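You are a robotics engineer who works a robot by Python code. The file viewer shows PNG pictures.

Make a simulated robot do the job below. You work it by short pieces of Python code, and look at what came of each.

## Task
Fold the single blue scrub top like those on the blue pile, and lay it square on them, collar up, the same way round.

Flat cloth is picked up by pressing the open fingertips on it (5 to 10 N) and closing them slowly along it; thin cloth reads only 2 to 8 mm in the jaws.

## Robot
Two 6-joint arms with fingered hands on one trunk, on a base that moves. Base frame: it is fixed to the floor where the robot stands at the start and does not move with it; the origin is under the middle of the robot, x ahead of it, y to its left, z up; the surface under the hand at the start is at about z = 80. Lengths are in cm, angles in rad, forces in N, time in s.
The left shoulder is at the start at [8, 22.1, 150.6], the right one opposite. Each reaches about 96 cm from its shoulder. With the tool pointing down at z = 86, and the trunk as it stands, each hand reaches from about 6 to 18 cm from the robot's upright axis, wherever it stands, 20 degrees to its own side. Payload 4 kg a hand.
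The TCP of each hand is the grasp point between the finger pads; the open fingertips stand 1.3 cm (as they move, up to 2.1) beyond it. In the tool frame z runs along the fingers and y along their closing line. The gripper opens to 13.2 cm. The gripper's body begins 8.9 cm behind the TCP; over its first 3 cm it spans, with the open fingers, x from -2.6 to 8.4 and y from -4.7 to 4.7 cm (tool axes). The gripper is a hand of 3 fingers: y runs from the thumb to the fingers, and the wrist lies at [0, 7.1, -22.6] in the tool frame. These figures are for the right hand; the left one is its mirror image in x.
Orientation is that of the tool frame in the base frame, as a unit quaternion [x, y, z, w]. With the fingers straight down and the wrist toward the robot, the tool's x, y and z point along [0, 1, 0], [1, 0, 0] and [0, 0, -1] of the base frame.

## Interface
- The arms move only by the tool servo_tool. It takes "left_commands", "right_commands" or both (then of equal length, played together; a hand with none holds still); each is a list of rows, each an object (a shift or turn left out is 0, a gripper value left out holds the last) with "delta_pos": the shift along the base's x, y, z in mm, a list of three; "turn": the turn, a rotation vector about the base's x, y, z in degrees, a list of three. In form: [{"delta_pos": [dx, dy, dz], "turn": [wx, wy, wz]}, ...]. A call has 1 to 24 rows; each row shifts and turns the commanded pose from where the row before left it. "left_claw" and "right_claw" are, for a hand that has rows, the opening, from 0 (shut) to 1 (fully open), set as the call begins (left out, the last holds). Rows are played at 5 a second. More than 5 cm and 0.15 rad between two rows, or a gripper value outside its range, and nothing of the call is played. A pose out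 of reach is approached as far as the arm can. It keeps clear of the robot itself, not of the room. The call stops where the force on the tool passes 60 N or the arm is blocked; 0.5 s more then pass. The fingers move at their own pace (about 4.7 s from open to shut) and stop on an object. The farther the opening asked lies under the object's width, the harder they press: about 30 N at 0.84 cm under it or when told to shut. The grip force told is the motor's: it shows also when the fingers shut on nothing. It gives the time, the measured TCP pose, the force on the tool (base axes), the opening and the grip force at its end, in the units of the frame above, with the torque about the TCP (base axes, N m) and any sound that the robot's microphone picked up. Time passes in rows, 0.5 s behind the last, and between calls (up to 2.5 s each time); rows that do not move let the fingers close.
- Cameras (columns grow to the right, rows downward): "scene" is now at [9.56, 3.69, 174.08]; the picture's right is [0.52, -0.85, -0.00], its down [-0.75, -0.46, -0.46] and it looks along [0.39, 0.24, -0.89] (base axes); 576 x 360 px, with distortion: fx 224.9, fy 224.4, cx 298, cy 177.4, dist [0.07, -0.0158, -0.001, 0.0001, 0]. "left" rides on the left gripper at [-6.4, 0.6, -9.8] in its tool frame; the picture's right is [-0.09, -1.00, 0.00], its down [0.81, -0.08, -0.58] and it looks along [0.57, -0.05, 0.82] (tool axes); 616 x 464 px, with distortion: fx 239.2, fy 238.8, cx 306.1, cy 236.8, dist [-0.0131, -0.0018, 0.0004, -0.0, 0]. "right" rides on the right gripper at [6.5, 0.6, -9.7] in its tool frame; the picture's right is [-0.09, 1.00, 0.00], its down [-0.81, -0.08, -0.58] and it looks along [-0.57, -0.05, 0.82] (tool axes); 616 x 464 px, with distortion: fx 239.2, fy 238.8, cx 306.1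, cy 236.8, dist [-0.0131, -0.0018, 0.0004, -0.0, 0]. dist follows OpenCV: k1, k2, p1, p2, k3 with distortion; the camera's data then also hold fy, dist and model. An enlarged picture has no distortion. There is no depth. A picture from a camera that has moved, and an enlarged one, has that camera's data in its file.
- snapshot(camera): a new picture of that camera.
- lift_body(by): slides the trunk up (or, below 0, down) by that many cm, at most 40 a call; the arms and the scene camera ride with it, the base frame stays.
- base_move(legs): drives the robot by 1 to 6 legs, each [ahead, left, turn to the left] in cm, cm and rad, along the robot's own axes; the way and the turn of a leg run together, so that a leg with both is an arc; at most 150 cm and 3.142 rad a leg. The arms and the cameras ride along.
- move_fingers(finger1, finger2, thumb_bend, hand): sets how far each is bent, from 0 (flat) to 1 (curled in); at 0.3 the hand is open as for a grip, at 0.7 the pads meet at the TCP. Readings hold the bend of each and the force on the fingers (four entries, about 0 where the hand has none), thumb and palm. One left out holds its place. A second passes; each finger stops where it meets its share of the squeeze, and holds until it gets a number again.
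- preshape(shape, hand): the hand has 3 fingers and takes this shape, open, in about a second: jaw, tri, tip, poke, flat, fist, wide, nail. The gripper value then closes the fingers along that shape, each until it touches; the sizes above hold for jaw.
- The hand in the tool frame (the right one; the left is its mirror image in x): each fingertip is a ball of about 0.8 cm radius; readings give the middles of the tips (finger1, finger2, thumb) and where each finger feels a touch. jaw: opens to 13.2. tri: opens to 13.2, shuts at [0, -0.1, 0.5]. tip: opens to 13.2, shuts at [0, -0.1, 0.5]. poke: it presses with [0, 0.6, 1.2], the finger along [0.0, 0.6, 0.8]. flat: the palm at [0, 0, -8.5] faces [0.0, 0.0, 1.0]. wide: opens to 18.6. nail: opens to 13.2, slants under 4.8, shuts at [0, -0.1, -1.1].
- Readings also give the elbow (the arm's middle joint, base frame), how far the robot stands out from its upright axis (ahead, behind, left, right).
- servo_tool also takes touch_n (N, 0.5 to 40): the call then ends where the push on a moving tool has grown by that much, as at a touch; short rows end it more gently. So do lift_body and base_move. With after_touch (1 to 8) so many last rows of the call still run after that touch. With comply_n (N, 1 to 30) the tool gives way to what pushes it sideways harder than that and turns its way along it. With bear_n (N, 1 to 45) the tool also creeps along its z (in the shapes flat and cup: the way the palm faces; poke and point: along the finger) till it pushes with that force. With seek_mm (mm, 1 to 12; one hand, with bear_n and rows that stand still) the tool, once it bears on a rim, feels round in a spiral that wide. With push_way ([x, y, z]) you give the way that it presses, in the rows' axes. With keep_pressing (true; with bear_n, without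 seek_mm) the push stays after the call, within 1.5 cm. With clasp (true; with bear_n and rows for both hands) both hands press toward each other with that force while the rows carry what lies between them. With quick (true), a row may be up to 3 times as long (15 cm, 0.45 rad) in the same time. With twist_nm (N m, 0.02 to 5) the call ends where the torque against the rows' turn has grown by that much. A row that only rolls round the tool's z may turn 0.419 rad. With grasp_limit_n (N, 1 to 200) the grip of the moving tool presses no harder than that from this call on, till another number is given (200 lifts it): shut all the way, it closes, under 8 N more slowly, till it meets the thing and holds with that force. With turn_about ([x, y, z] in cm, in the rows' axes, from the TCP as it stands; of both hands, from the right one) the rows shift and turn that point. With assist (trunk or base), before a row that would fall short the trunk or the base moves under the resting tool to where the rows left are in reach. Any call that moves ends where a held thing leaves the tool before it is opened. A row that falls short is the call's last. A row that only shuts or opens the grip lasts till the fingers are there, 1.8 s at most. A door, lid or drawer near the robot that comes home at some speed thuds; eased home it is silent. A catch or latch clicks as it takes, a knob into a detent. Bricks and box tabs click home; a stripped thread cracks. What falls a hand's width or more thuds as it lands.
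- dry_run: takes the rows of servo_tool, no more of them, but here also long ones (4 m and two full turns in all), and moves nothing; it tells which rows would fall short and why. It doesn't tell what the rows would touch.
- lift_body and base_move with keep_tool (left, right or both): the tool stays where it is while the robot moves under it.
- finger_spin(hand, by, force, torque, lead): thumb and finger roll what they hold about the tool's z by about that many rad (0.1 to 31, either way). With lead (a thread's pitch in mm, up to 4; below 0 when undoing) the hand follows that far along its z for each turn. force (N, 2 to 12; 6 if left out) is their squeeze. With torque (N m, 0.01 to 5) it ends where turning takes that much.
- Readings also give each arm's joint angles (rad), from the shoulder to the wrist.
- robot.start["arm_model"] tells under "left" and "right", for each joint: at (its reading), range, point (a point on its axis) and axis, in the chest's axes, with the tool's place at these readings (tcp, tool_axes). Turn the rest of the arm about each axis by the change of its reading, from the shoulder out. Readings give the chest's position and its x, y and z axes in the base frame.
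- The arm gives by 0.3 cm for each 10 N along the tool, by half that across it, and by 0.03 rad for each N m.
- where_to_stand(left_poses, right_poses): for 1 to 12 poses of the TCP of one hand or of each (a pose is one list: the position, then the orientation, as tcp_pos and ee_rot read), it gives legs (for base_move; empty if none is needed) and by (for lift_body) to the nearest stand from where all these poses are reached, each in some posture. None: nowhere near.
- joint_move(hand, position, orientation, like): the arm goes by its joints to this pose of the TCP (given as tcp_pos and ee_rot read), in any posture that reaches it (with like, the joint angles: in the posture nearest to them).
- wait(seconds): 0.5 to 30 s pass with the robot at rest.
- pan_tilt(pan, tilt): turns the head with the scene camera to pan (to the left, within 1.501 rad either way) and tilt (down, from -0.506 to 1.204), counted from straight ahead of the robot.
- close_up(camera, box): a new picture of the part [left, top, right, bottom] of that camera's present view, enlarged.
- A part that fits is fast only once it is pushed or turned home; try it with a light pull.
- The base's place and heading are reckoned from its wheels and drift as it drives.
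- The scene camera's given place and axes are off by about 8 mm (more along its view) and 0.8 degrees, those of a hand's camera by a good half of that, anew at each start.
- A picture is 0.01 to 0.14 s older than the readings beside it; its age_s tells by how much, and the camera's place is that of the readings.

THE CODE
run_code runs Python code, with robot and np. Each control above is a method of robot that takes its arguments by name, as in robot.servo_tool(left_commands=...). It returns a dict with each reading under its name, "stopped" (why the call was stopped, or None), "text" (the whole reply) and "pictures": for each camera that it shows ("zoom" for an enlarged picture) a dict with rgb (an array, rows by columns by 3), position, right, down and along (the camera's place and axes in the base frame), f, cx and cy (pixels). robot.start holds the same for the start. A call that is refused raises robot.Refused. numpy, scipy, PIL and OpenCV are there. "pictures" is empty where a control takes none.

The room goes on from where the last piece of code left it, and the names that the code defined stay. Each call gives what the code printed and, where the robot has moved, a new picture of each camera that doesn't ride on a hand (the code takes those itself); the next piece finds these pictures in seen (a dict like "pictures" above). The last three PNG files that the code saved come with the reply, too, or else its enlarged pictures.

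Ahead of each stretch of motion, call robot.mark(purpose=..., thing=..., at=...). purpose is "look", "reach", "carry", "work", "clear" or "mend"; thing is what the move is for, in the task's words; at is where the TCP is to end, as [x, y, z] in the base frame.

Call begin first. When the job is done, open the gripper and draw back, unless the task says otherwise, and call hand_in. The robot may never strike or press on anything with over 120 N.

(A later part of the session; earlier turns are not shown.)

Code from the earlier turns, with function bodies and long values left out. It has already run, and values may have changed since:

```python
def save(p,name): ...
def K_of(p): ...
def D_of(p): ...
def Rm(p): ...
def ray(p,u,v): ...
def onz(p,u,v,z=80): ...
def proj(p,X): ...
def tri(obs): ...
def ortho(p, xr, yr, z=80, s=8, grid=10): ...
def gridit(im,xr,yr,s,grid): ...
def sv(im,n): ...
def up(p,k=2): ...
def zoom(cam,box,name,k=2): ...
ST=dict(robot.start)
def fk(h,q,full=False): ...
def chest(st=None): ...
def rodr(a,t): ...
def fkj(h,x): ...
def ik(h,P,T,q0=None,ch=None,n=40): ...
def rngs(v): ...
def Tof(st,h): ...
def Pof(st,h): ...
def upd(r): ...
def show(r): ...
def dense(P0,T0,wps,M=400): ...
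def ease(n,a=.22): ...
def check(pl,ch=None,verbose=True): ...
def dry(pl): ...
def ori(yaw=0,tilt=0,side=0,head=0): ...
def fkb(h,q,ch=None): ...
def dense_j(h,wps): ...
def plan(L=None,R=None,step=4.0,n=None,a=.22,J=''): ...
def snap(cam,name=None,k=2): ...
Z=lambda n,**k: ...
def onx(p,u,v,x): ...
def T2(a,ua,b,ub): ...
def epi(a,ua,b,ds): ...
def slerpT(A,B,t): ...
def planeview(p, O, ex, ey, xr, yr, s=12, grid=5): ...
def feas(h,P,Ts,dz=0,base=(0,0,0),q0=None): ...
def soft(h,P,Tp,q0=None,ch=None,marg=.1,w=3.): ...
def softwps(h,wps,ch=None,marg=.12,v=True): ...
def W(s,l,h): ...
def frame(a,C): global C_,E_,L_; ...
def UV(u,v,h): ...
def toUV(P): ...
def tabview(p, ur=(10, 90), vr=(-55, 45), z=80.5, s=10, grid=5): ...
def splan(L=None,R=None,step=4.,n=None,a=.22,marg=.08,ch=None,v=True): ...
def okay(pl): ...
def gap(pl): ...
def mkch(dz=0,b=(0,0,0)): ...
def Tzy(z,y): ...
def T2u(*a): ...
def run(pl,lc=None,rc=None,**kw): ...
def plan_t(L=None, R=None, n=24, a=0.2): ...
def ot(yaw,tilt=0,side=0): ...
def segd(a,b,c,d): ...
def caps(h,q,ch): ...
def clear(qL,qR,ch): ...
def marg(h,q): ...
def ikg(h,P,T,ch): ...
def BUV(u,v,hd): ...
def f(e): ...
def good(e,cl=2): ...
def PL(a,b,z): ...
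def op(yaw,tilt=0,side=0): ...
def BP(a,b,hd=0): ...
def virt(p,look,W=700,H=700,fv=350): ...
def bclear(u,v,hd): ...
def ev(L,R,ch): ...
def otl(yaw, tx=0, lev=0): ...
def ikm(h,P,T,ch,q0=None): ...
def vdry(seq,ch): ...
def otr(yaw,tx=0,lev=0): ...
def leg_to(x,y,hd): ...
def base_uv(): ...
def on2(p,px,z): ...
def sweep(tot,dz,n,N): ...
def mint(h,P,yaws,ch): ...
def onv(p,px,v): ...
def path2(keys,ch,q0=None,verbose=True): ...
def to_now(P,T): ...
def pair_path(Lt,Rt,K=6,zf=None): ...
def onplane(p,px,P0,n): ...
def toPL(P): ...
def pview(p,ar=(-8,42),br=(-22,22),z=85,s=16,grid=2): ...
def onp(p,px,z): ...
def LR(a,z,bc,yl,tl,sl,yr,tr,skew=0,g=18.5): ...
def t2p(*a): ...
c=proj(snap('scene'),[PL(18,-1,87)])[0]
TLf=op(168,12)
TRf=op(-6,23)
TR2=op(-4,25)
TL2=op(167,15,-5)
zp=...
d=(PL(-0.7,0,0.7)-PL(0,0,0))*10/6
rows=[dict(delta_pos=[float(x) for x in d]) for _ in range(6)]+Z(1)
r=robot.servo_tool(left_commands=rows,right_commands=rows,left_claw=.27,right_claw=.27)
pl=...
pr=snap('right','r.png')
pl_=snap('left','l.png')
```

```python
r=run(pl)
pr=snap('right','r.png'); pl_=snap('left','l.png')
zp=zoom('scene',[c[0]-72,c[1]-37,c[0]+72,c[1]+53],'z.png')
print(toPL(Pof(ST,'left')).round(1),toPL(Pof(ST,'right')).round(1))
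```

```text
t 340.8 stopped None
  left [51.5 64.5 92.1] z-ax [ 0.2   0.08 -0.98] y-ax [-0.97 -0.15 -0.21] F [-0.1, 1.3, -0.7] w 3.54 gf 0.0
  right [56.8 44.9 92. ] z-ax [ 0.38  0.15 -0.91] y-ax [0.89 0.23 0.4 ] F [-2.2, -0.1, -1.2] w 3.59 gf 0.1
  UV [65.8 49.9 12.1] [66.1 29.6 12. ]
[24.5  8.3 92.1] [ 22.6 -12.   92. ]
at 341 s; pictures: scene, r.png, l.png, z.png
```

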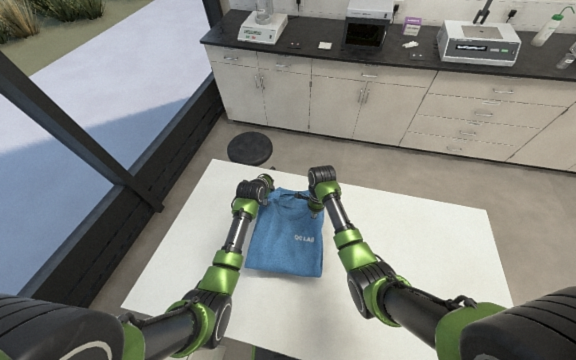

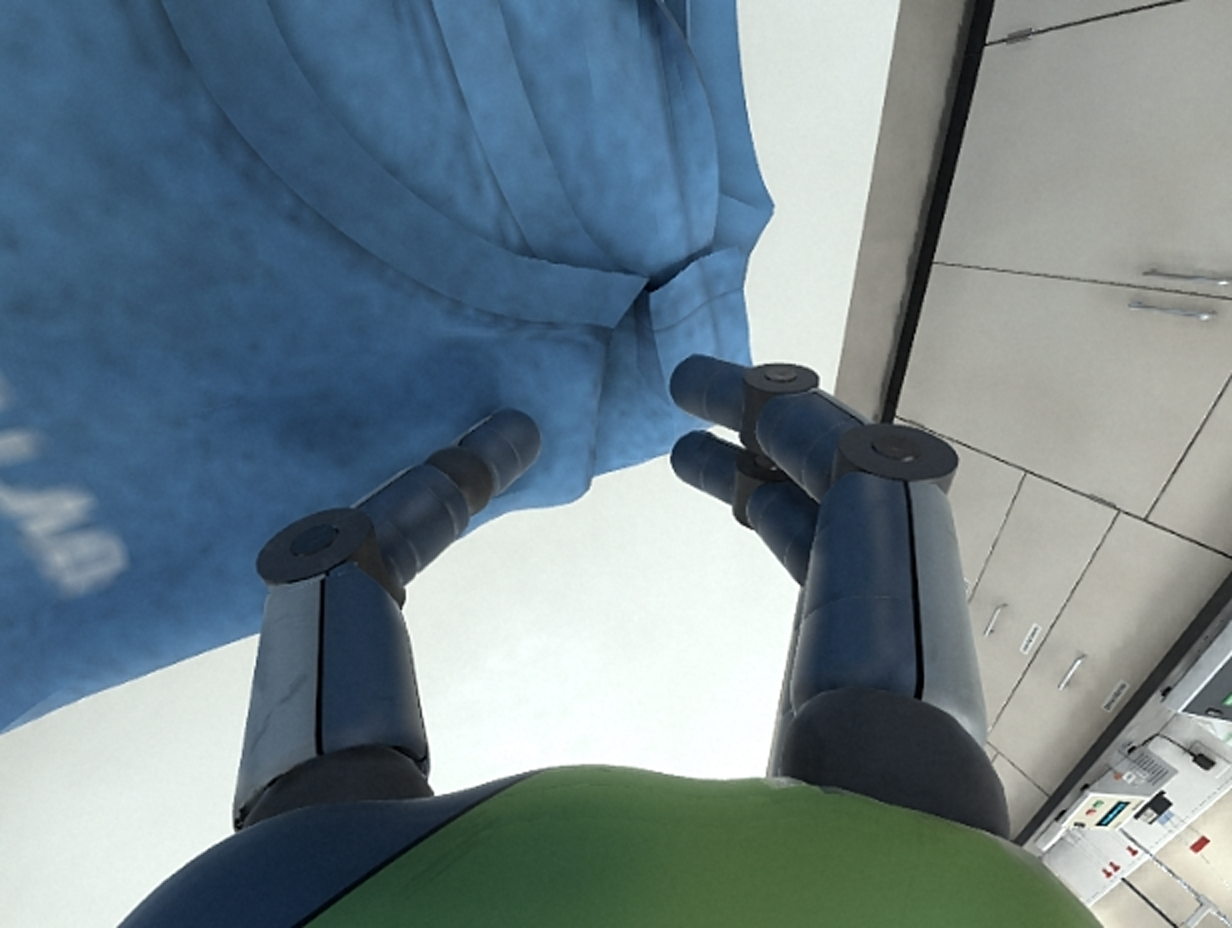

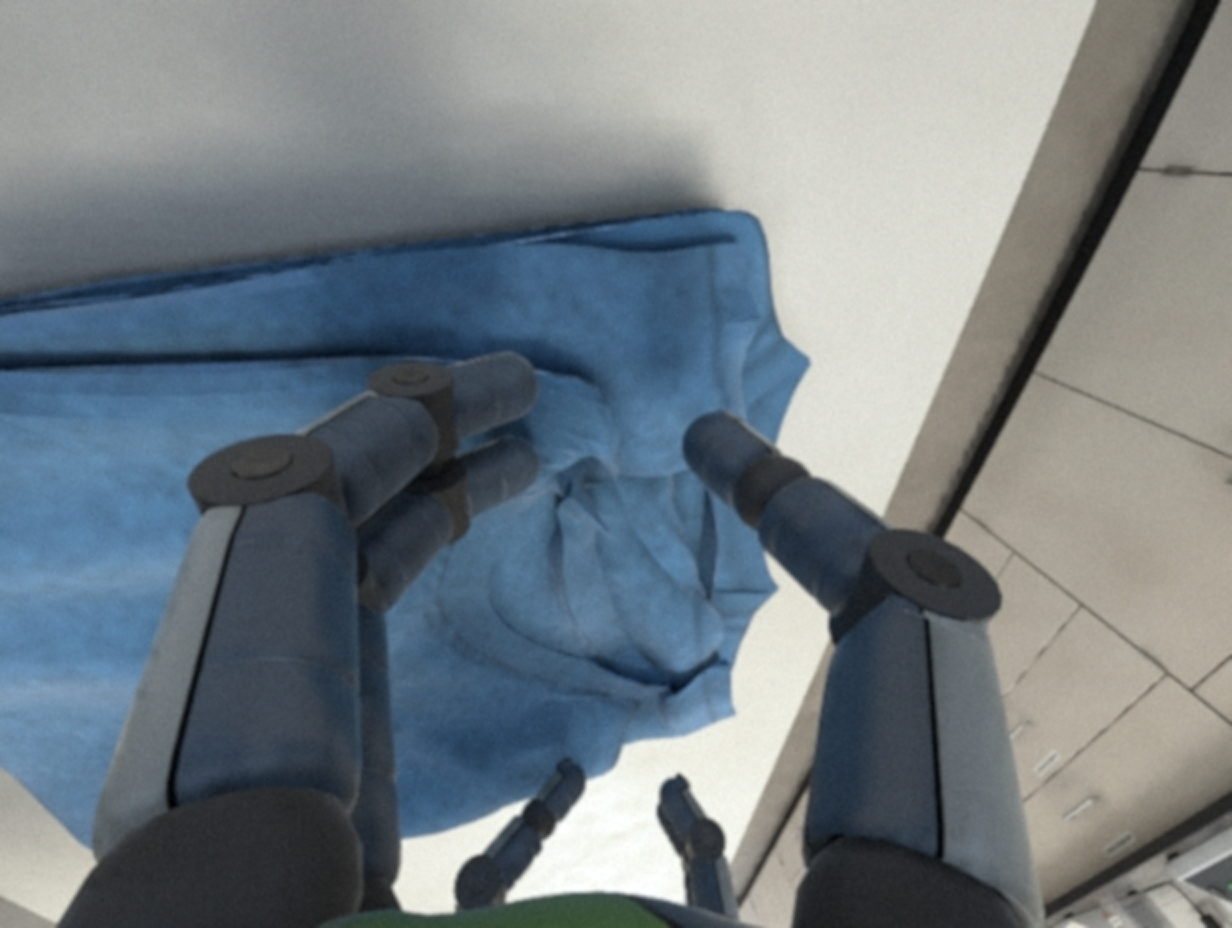

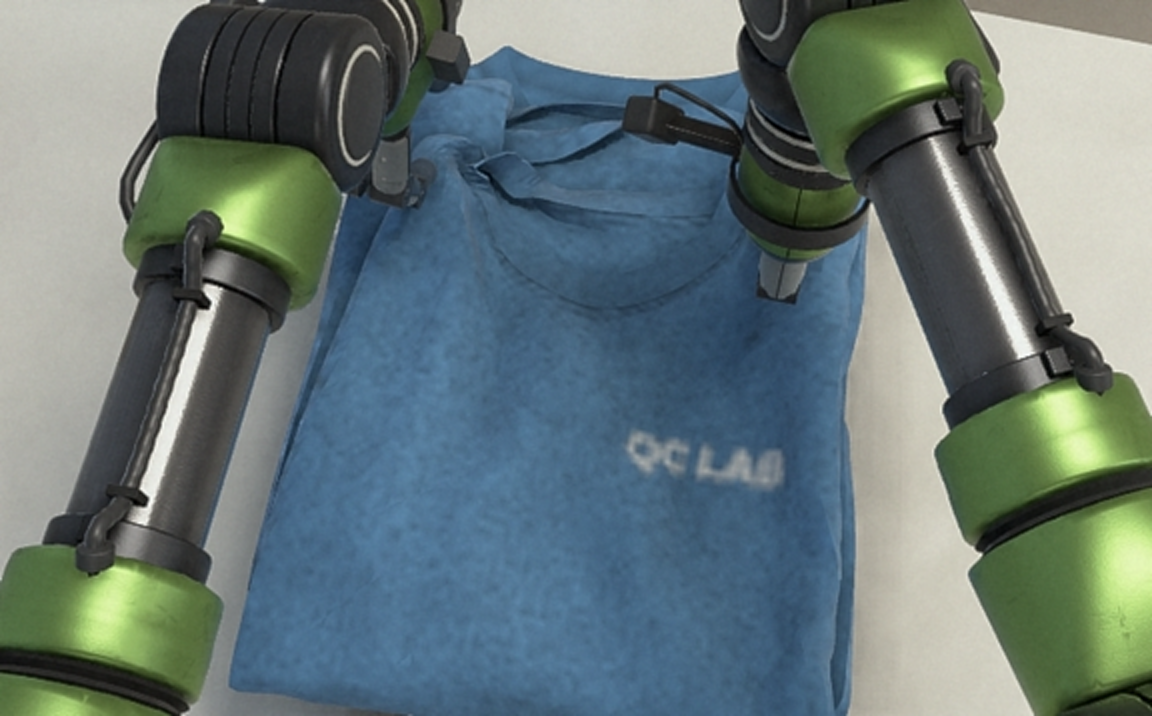

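```python
zl=zoom('left',[230,150,370,260],'zl.png')
z2=zoom('scene',[c[0]-30,c[1]-34,c[0]+20,c[1]-2],'z2.png')
print('L shoulder corner',t2p(zp,(425,139),pl_,(595,385)))
print('L crumple',t2p(zp,(478,168),pl_,(565,490)))
print('R shoulder inner',t2p(pr,(611,327),pl_,(640,703)),'outer',t2p(pr,(590,490),pl_,(617,762)),'col',t2p(pr,(648,278),pl_,(668,688)))
print([onp(pr,p,87.3) for p in[(611,327),(590,490),(648,278),(738,250)]])
print([onp(pl_,p,87.5) for p in[(595,385),(618,465),(565,490),(430,358),(735,240),(700,476)]])
print('near corners',onp(zp,(230,685),87),onp(zp,(400,708),87))
```

```text
L shoulder corner (array([25. ,  8.8, 89.5]), 0.45)
L crumple (array([23.5,  5.5, 89.6]), 0.38)
R shoulder inner (array([ 24.7, -10.1,  88. ]), 0.04) outer (array([ 22.8, -15.2,  88.3]), 0.11) col (array([26.2, -9.1, 88.2]), 0.13)
[array([ 25. , -10.4]), array([ 22.9, -15.9]), array([26.5, -9.3]), array([29.8, -9.3])]
[array([24.9,  8.2]), array([25.3,  4.9]), array([23.2,  4.3]), array([20.2, 10. ]), array([29.6, 11.9]), array([28.5,  3.6])]
near corners [-3.4 13.1] [-3.6  4.9]
at 341 s; pictures: zl.png, z2.png
```

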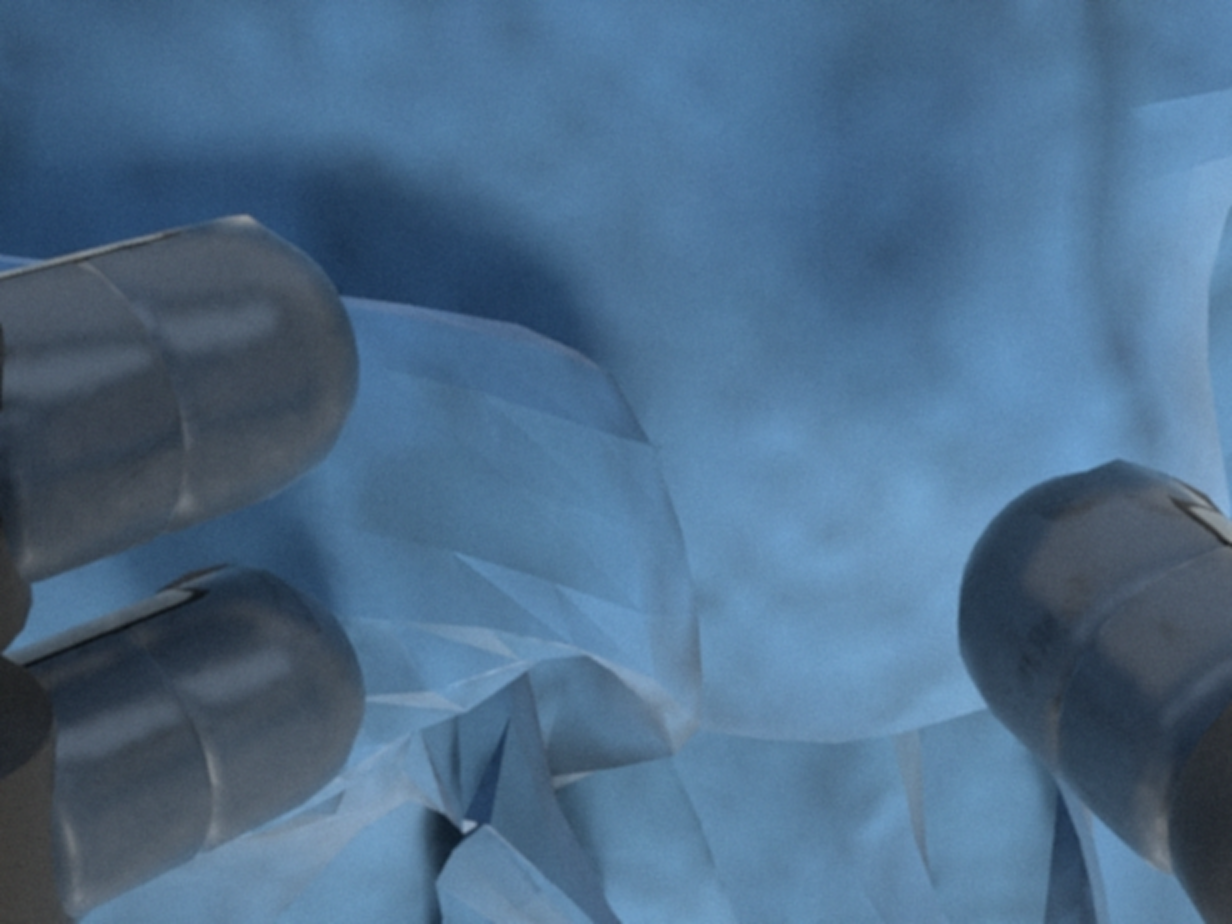

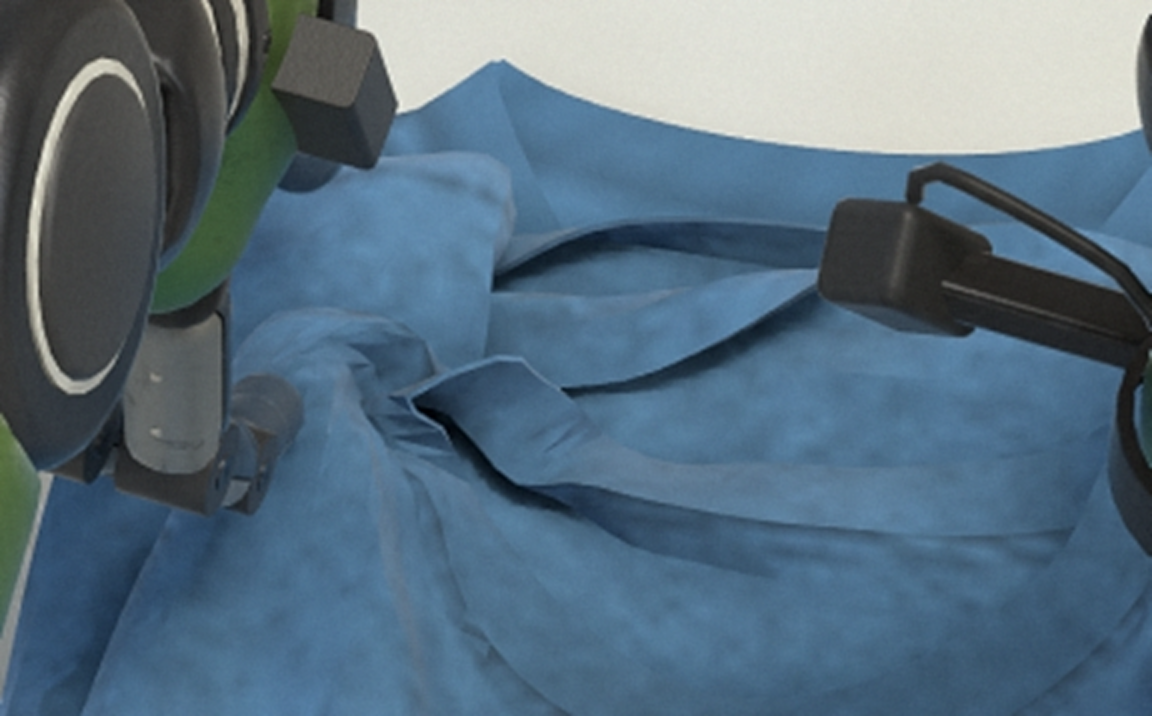

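```python
TLs=op(168,6);TRs=op(-8,11)
robot.mark(purpose='reach',thing='shoulders of the blue scrub top',at=[float(x) for x in PL(23.8,8.1,88.5)])
pl=plan_t(L=[(PL(23.9,8.1,90.5),TLs),(PL(23.8,8.1,88.5),TLs)],R=[(PL(22.9,-12.4,90.3),TRs),(PL(22.9,-12.4,88.2),TRs)],n=8)
check(pl)
if okay(pl):
    r=run(pl,touch_n=6)
    print(toPL(Pof(ST,'left')).round(1),toPL(Pof(ST,'right')).round(1))
    pr=snap('right','r.png'); pl_=snap('left','l.png')
```

```text
left rows 8 bad [] maxdq 0.03 qend [-0.17  0.16  0.    1.37  0.13 -0.74  2.93]
right rows 8 bad [] maxdq 0.07 qend [-0.24  0.45  0.    0.99  0.26 -1.88  0.5 ]
t 343.6 stopped stopped in row 8 (right hand): the force on the tool changed by as much as was asked; the commanded pose now lies on the row's line, as far along as the tool got
  left [50.9 64.2 88.6] z-ax [ 0.1   0.03 -0.99] y-ax [-0.98 -0.15 -0.1 ] F [0.5, 1.1, 1.6] w 3.56 gf 0.2
  right [57.4 44.7 88.6] z-ax [ 0.17  0.06 -0.98] y-ax [0.96 0.22 0.18] F [-1.6, -0.8, 2.8] w 3.56 gf 0.1
  UV [65.1 49.7  8.7] [66.6 29.3  8.6]
[23.8  8.1 88.6] [ 23.  -12.4  88.6]
at 344 s; pictures: scene, r.png, l.png
```

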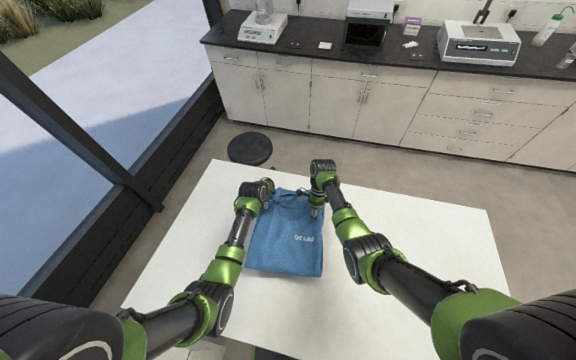

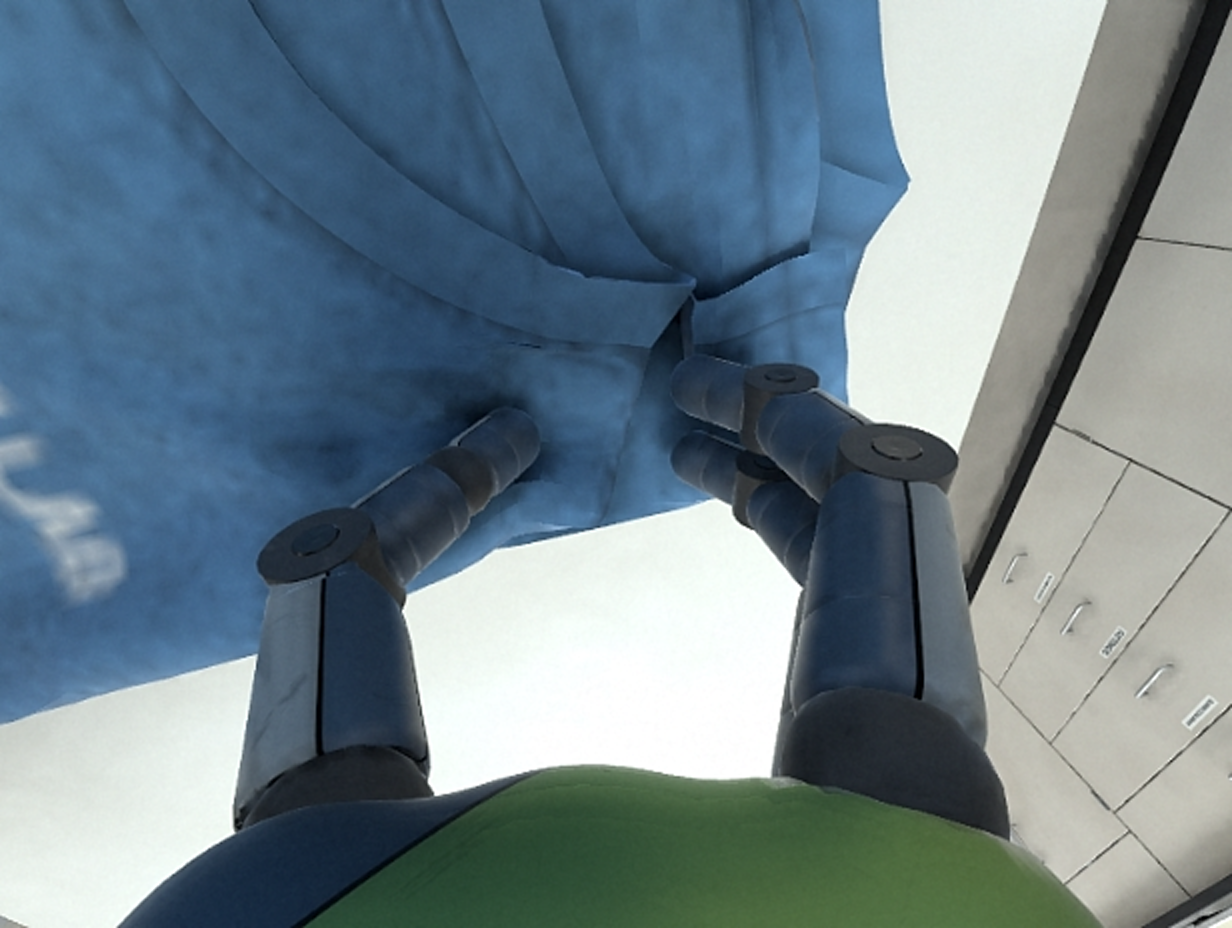

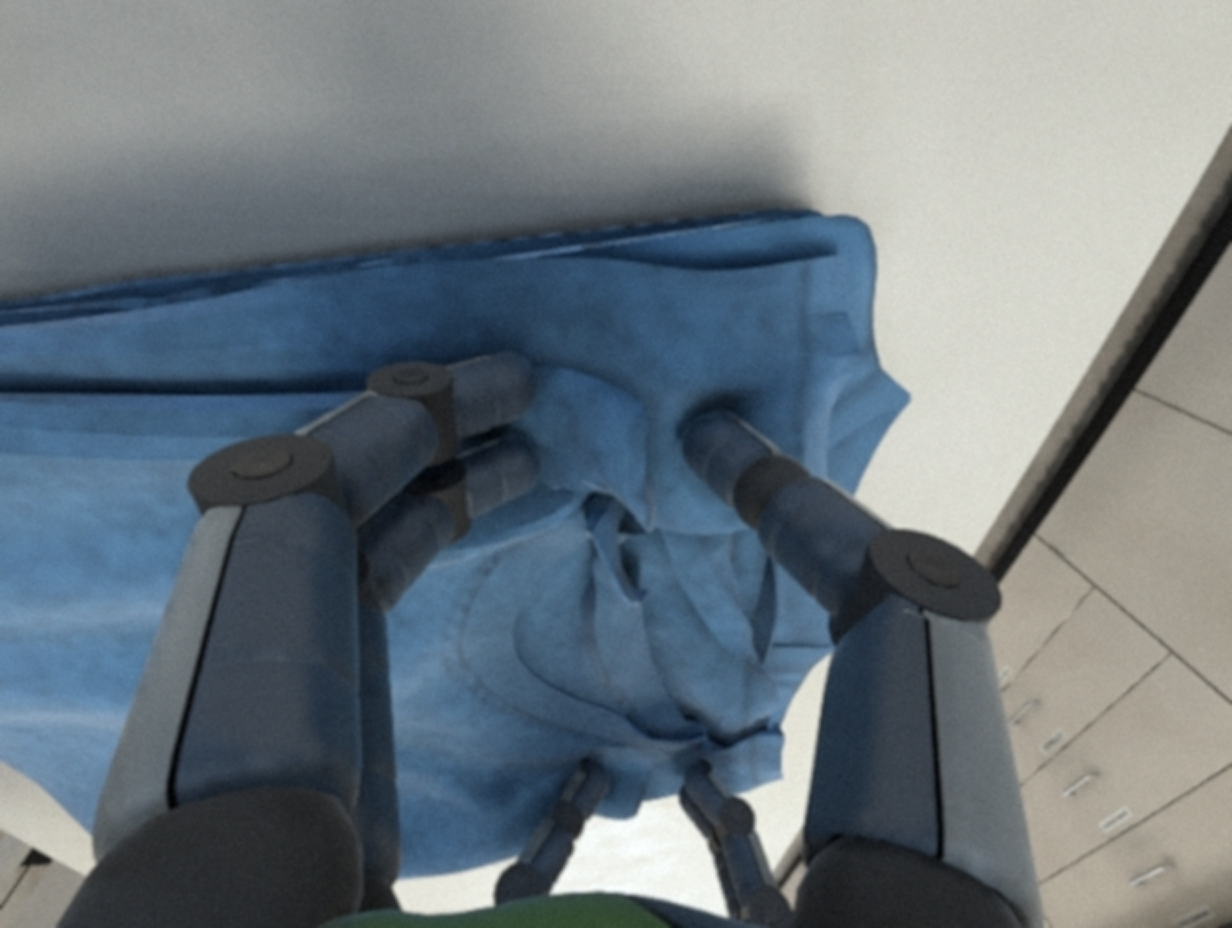

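```python
robot.mark(purpose='work',thing='shoulders of the blue scrub top',at=[float(x) for x in PL(25,8.1,88.6)])
dl=(PL(1.2,0,0)-PL(0,0,0))*10/6; dr=(PL(1.1,0,-0.1)-PL(0,0,0))*10/6
L=[dict(delta_pos=[float(x) for x in dl]) for _ in range(6)]+Z(2)
R=[dict(delta_pos=[float(x) for x in dr]) for _ in range(6)]+Z(2)
r=robot.servo_tool(left_commands=L,right_commands=R,left_claw=0,right_claw=0,grasp_limit_n=15);show(r)
print(toPL(Pof(ST,'left')).round(1),toPL(Pof(ST,'right')).round(1))
pr=snap('right','r.png'); pl_=snap('left','l.png')
```

```text
t 345.9 stopped None
  left [52.  64.6 88.7] z-ax [ 0.1   0.03 -0.99] y-ax [-0.98 -0.15 -0.1 ] F [-0.9, 0.7, 1.3] w 0.0 gf 15.1
  right [58.3 45.1 88.4] z-ax [ 0.18  0.06 -0.98] y-ax [0.96 0.22 0.19] F [-1.7, 0.0, 0.1] w 0.0 gf 15.1
[25.   8.1 88.7] [ 24.  -12.3  88.4]
at 347 s; pictures: scene, r.png, l.png
```

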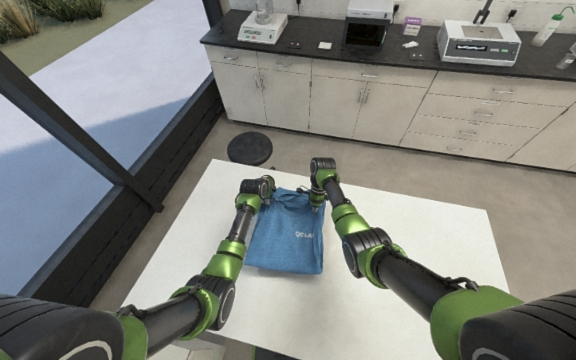

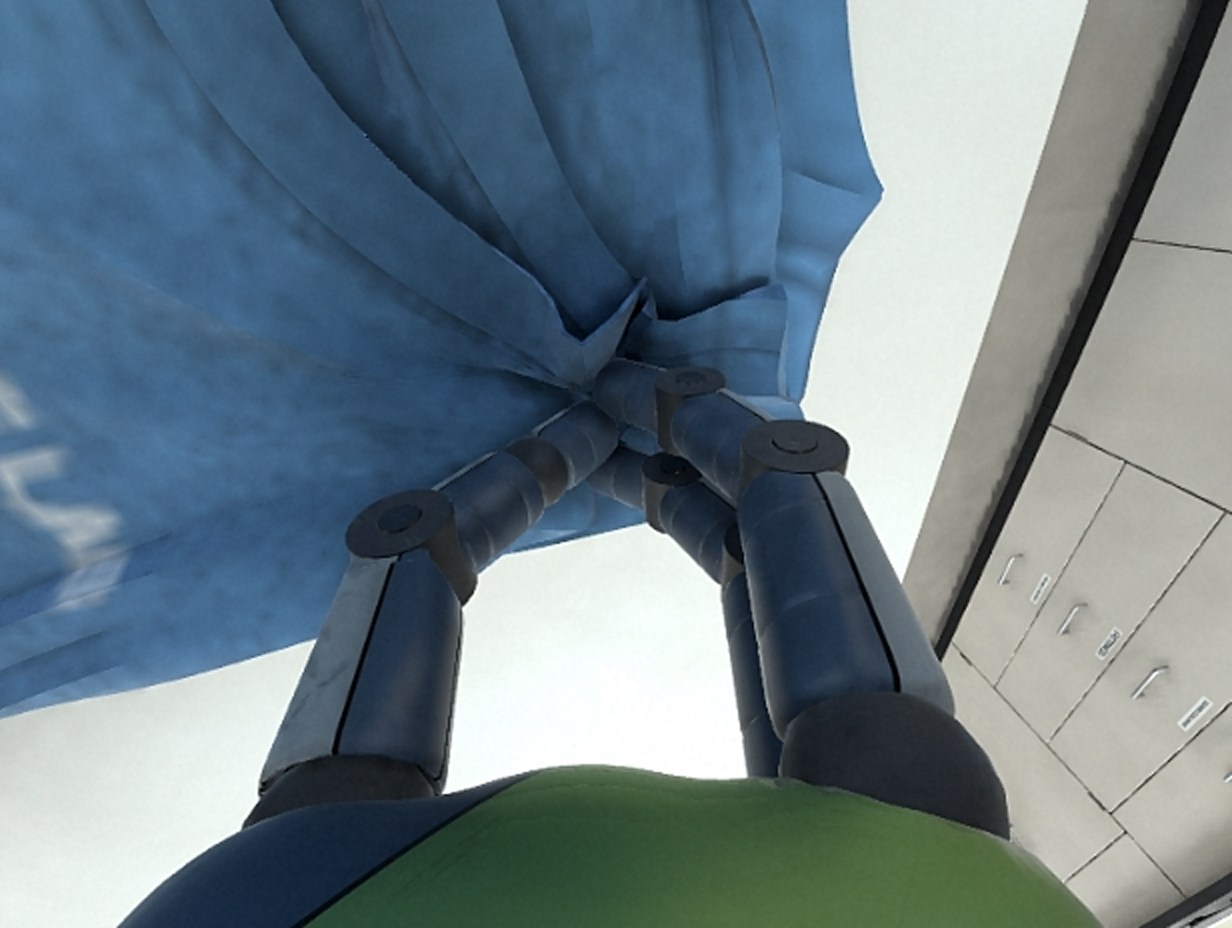

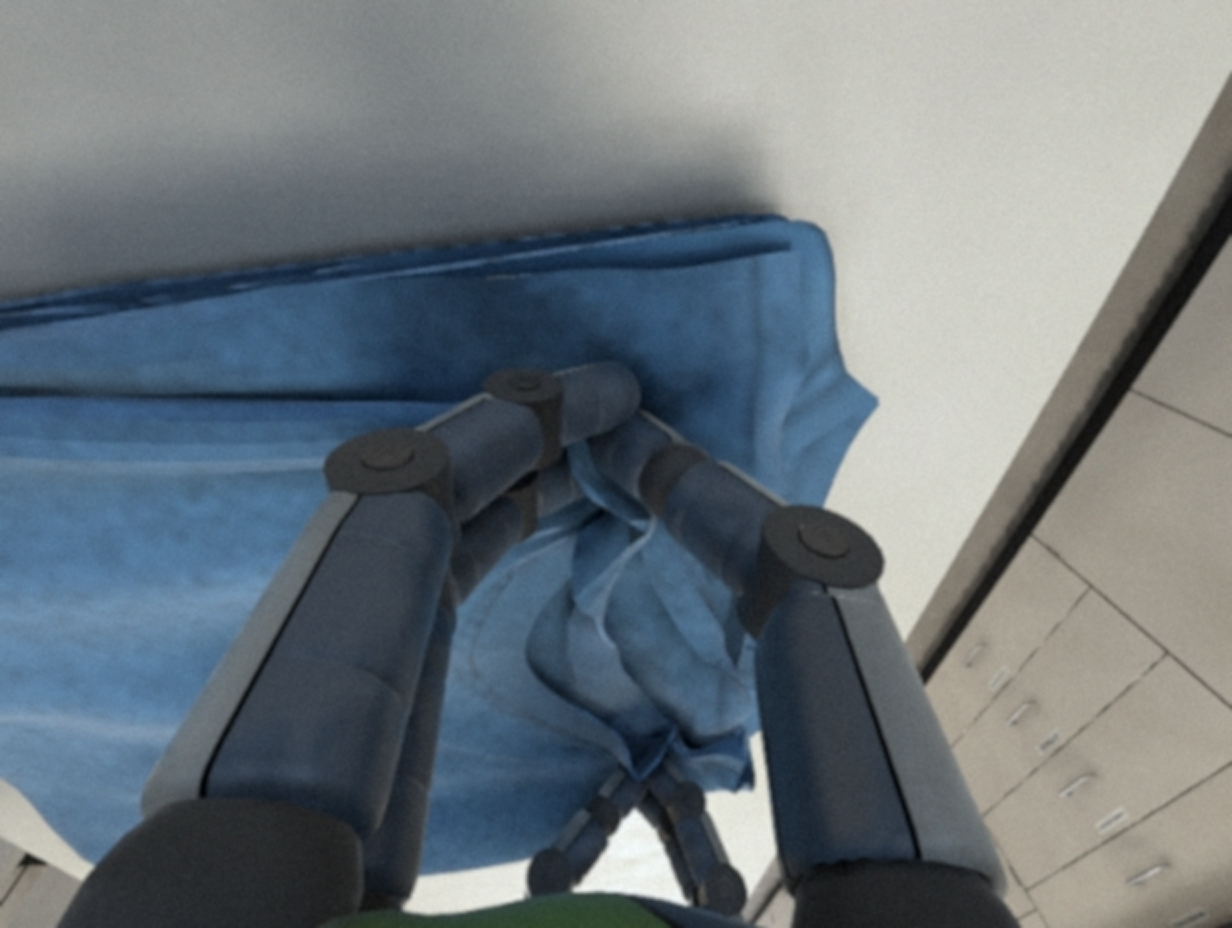

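```python
robot.mark(purpose='work',thing='shoulders of the blue scrub top',at=[float(x) for x in PL(31,11,89)])
pl=plan_t(L=[(PL(25.4,8.5,90.0),op(168,7)),(PL(26.8,9.4,90.8),op(168,8))],R=[(PL(24.4,-12.3,89.8),op(-8,14)),(PL(26,-12.2,90.6),op(-7,18))],n=6)
check(pl)
if okay(pl):
    r=run(pl)
    print(toPL(Pof(ST,'left')).round(1),toPL(Pof(ST,'right')).round(1))
    pr=snap('right','r.png'); pl_=snap('left','l.png')
    zp=zoom('scene',[c[0]-72,c[1]-37,c[0]+72,c[1]+53],'z.png')
```

```text
left rows 6 bad [] maxdq 0.02 qend [-0.14  0.21  0.    1.36  0.16 -0.75  2.89]
right rows 6 bad [] maxdq 0.05 qend [-0.25  0.44  0.    1.08  0.21 -1.85  0.48]
t 349.6 stopped None
  left [53.3 66.4 90.7] z-ax [ 0.13  0.05 -0.99] y-ax [-0.98 -0.15 -0.14] F [-0.4, 0.3, -0.8] w 0.0 gf 15.2
  right [60.2 45.9 90.5] z-ax [ 0.29  0.11 -0.95] y-ax [0.93 0.22 0.3 ] F [-1.6, -0.4, -0.6] w 0.0 gf 15.0
  UV [67.9 51.3 10.7] [69.6 29.7 10.5]
[26.8  9.4 90.7] [ 26.  -12.2  90.5]
at 352 s; pictures: scene, r.png, l.png, z.png
```

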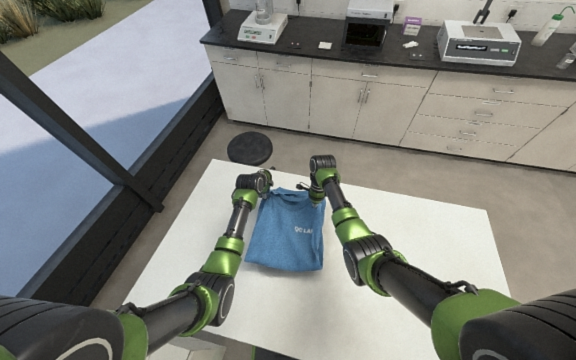

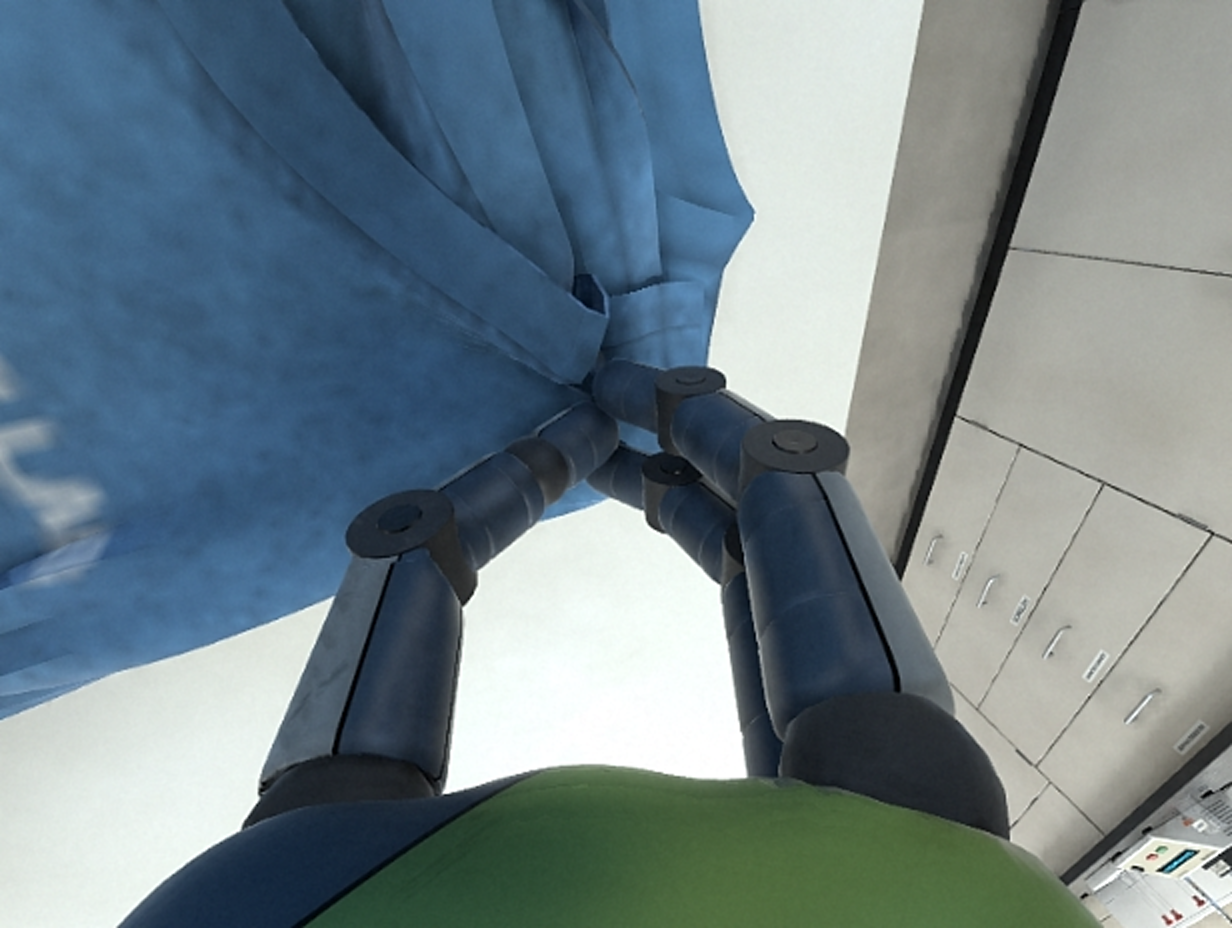

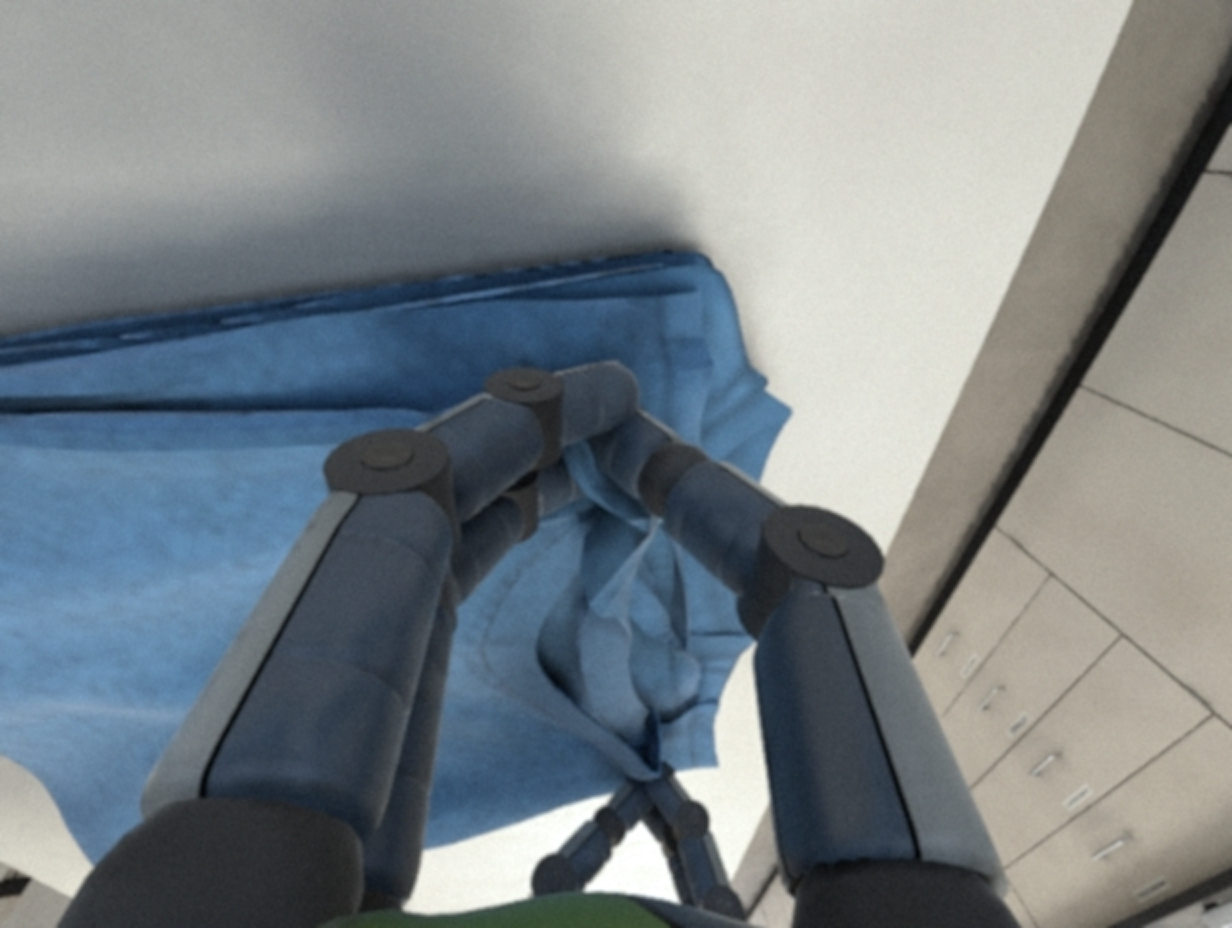

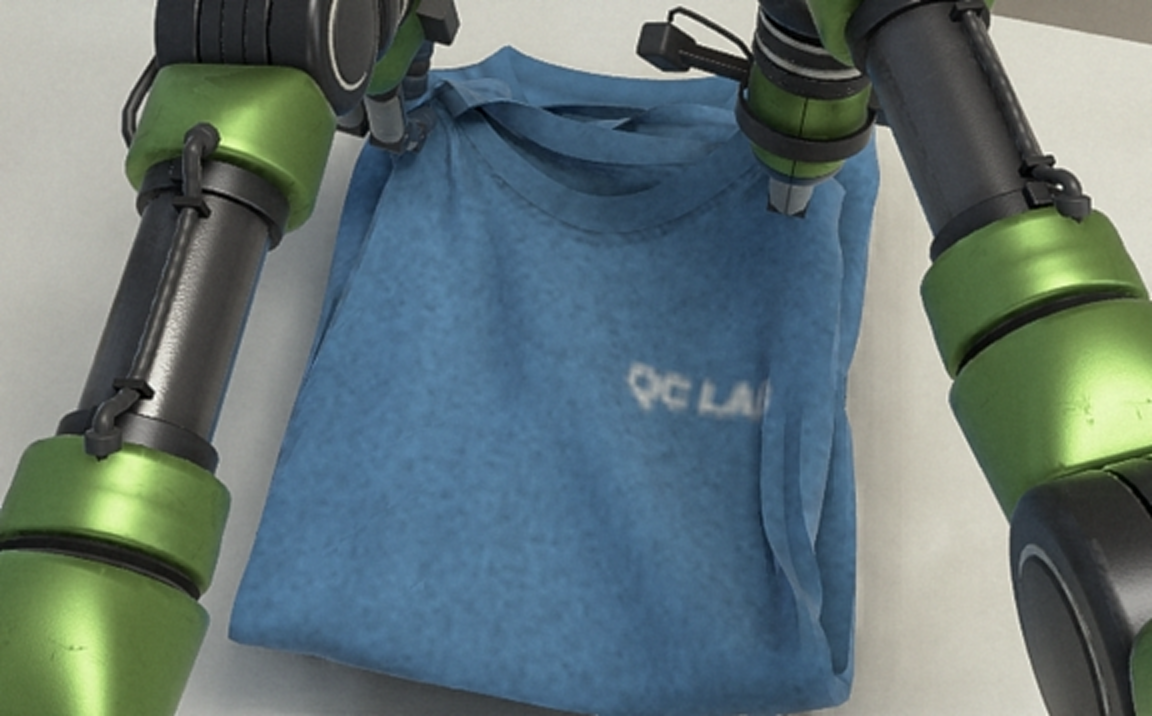

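```python
sv(pview(zp,z=87.5),'p.png')
print('fold',[tuple(map(float,onp(zp,p,87))) for p in[(230,637),(400,675),(560,700),(700,716),(850,702)]])
print('hemR',onp(pr,(703,283),86.8),onp(pr,(660,280),86.8),'pile col',onp(pr,(752,212),85.6),'hemL',onp(pl_,(695,290),86.8),onp(pl_,(712,365),86.8),'pile sh L',onp(pl_,(708,258),85.5),onp(pl_,(790,410),85.6))
print('neck',onp(zp,(615,232),89),'logoQ',onp(zp,(637,385),88.5))
```

```text
fold [(-1.2, 13.6), (-2.1, 5.2), (-2.5, -2.5), (-2.6, -9.1), (-1.2, -16.1)]
hemR [30.7 -9.9] [29.4 -9.4] pile col [33.1 -8.6] hemL [30.1 12. ] [30.6  9.6] pile sh L [30.9 12.5] [34.   6.8]
neck [21.1 -2.5] logoQ [12.8 -4.5]
at 352 s; pictures: p.png
```

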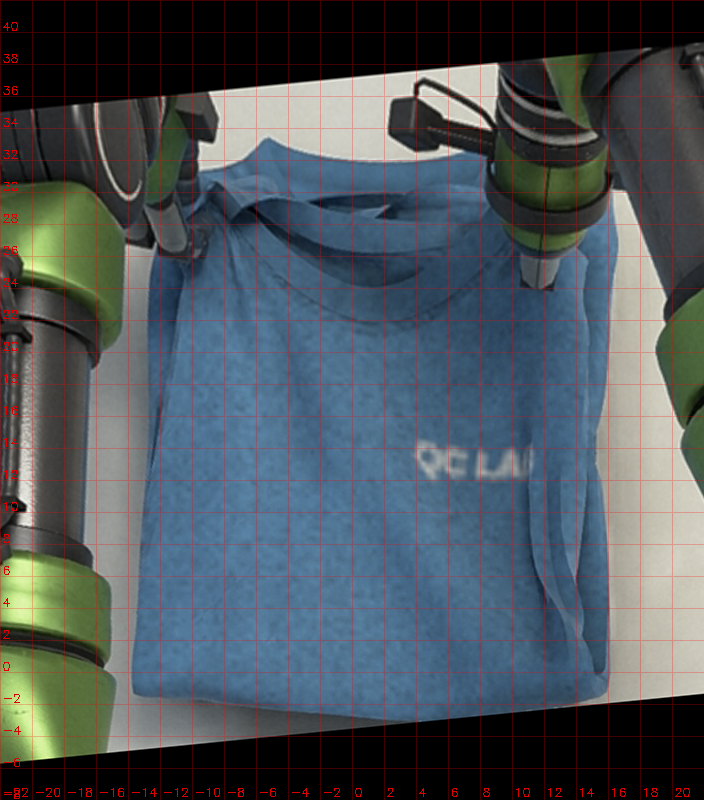

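```python
TLe=op(168,12);TRe=op(-6,21)
pl=plan_t(L=[(PL(29,10.2,90.4),op(168,10)),(PL(30.0,10.5,89.2),TLe)],R=[(PL(28.6,-12.3,90.3),op(-6,20)),(PL(29.7,-12.4,89.2),TRe)],n=8)
check(pl)
if okay(pl):
    r=run(pl)
    print(toPL(Pof(ST,'left')).round(1),toPL(Pof(ST,'right')).round(1))
    pr=snap('right','r.png'); pl_=snap('left','l.png')
    zp=zoom('scene',[c[0]-72,c[1]-37,c[0]+72,c[1]+53],'z.png')
```

```text
left rows 8 bad [] maxdq 0.03 qend [-0.11  0.27  0.    1.2   0.22 -0.59  2.8 ]
right rows 8 bad [] maxdq 0.03 qend [-0.23  0.54  0.    0.88  0.17 -1.71  0.42]
t 357.4 stopped None
  left [55.8 68.5 89.2] z-ax [ 0.19  0.08 -0.98] y-ax [-0.97 -0.14 -0.2 ] F [-0.3, 0.4, 0.3] w 0.0 gf 14.8
  right [63.6 47.1 89.2] z-ax [ 0.34  0.13 -0.93] y-ax [0.9  0.23 0.36] F [-2.5, -0.3, 0.0] w 0.0 gf 15.4
  UV [70.9 52.8  9.2] [73.3 30.1  9.2]
[29.9 10.5 89.2] [ 29.7 -12.3  89.2]
at 360 s; pictures: scene, r.png, l.png, z.png
```

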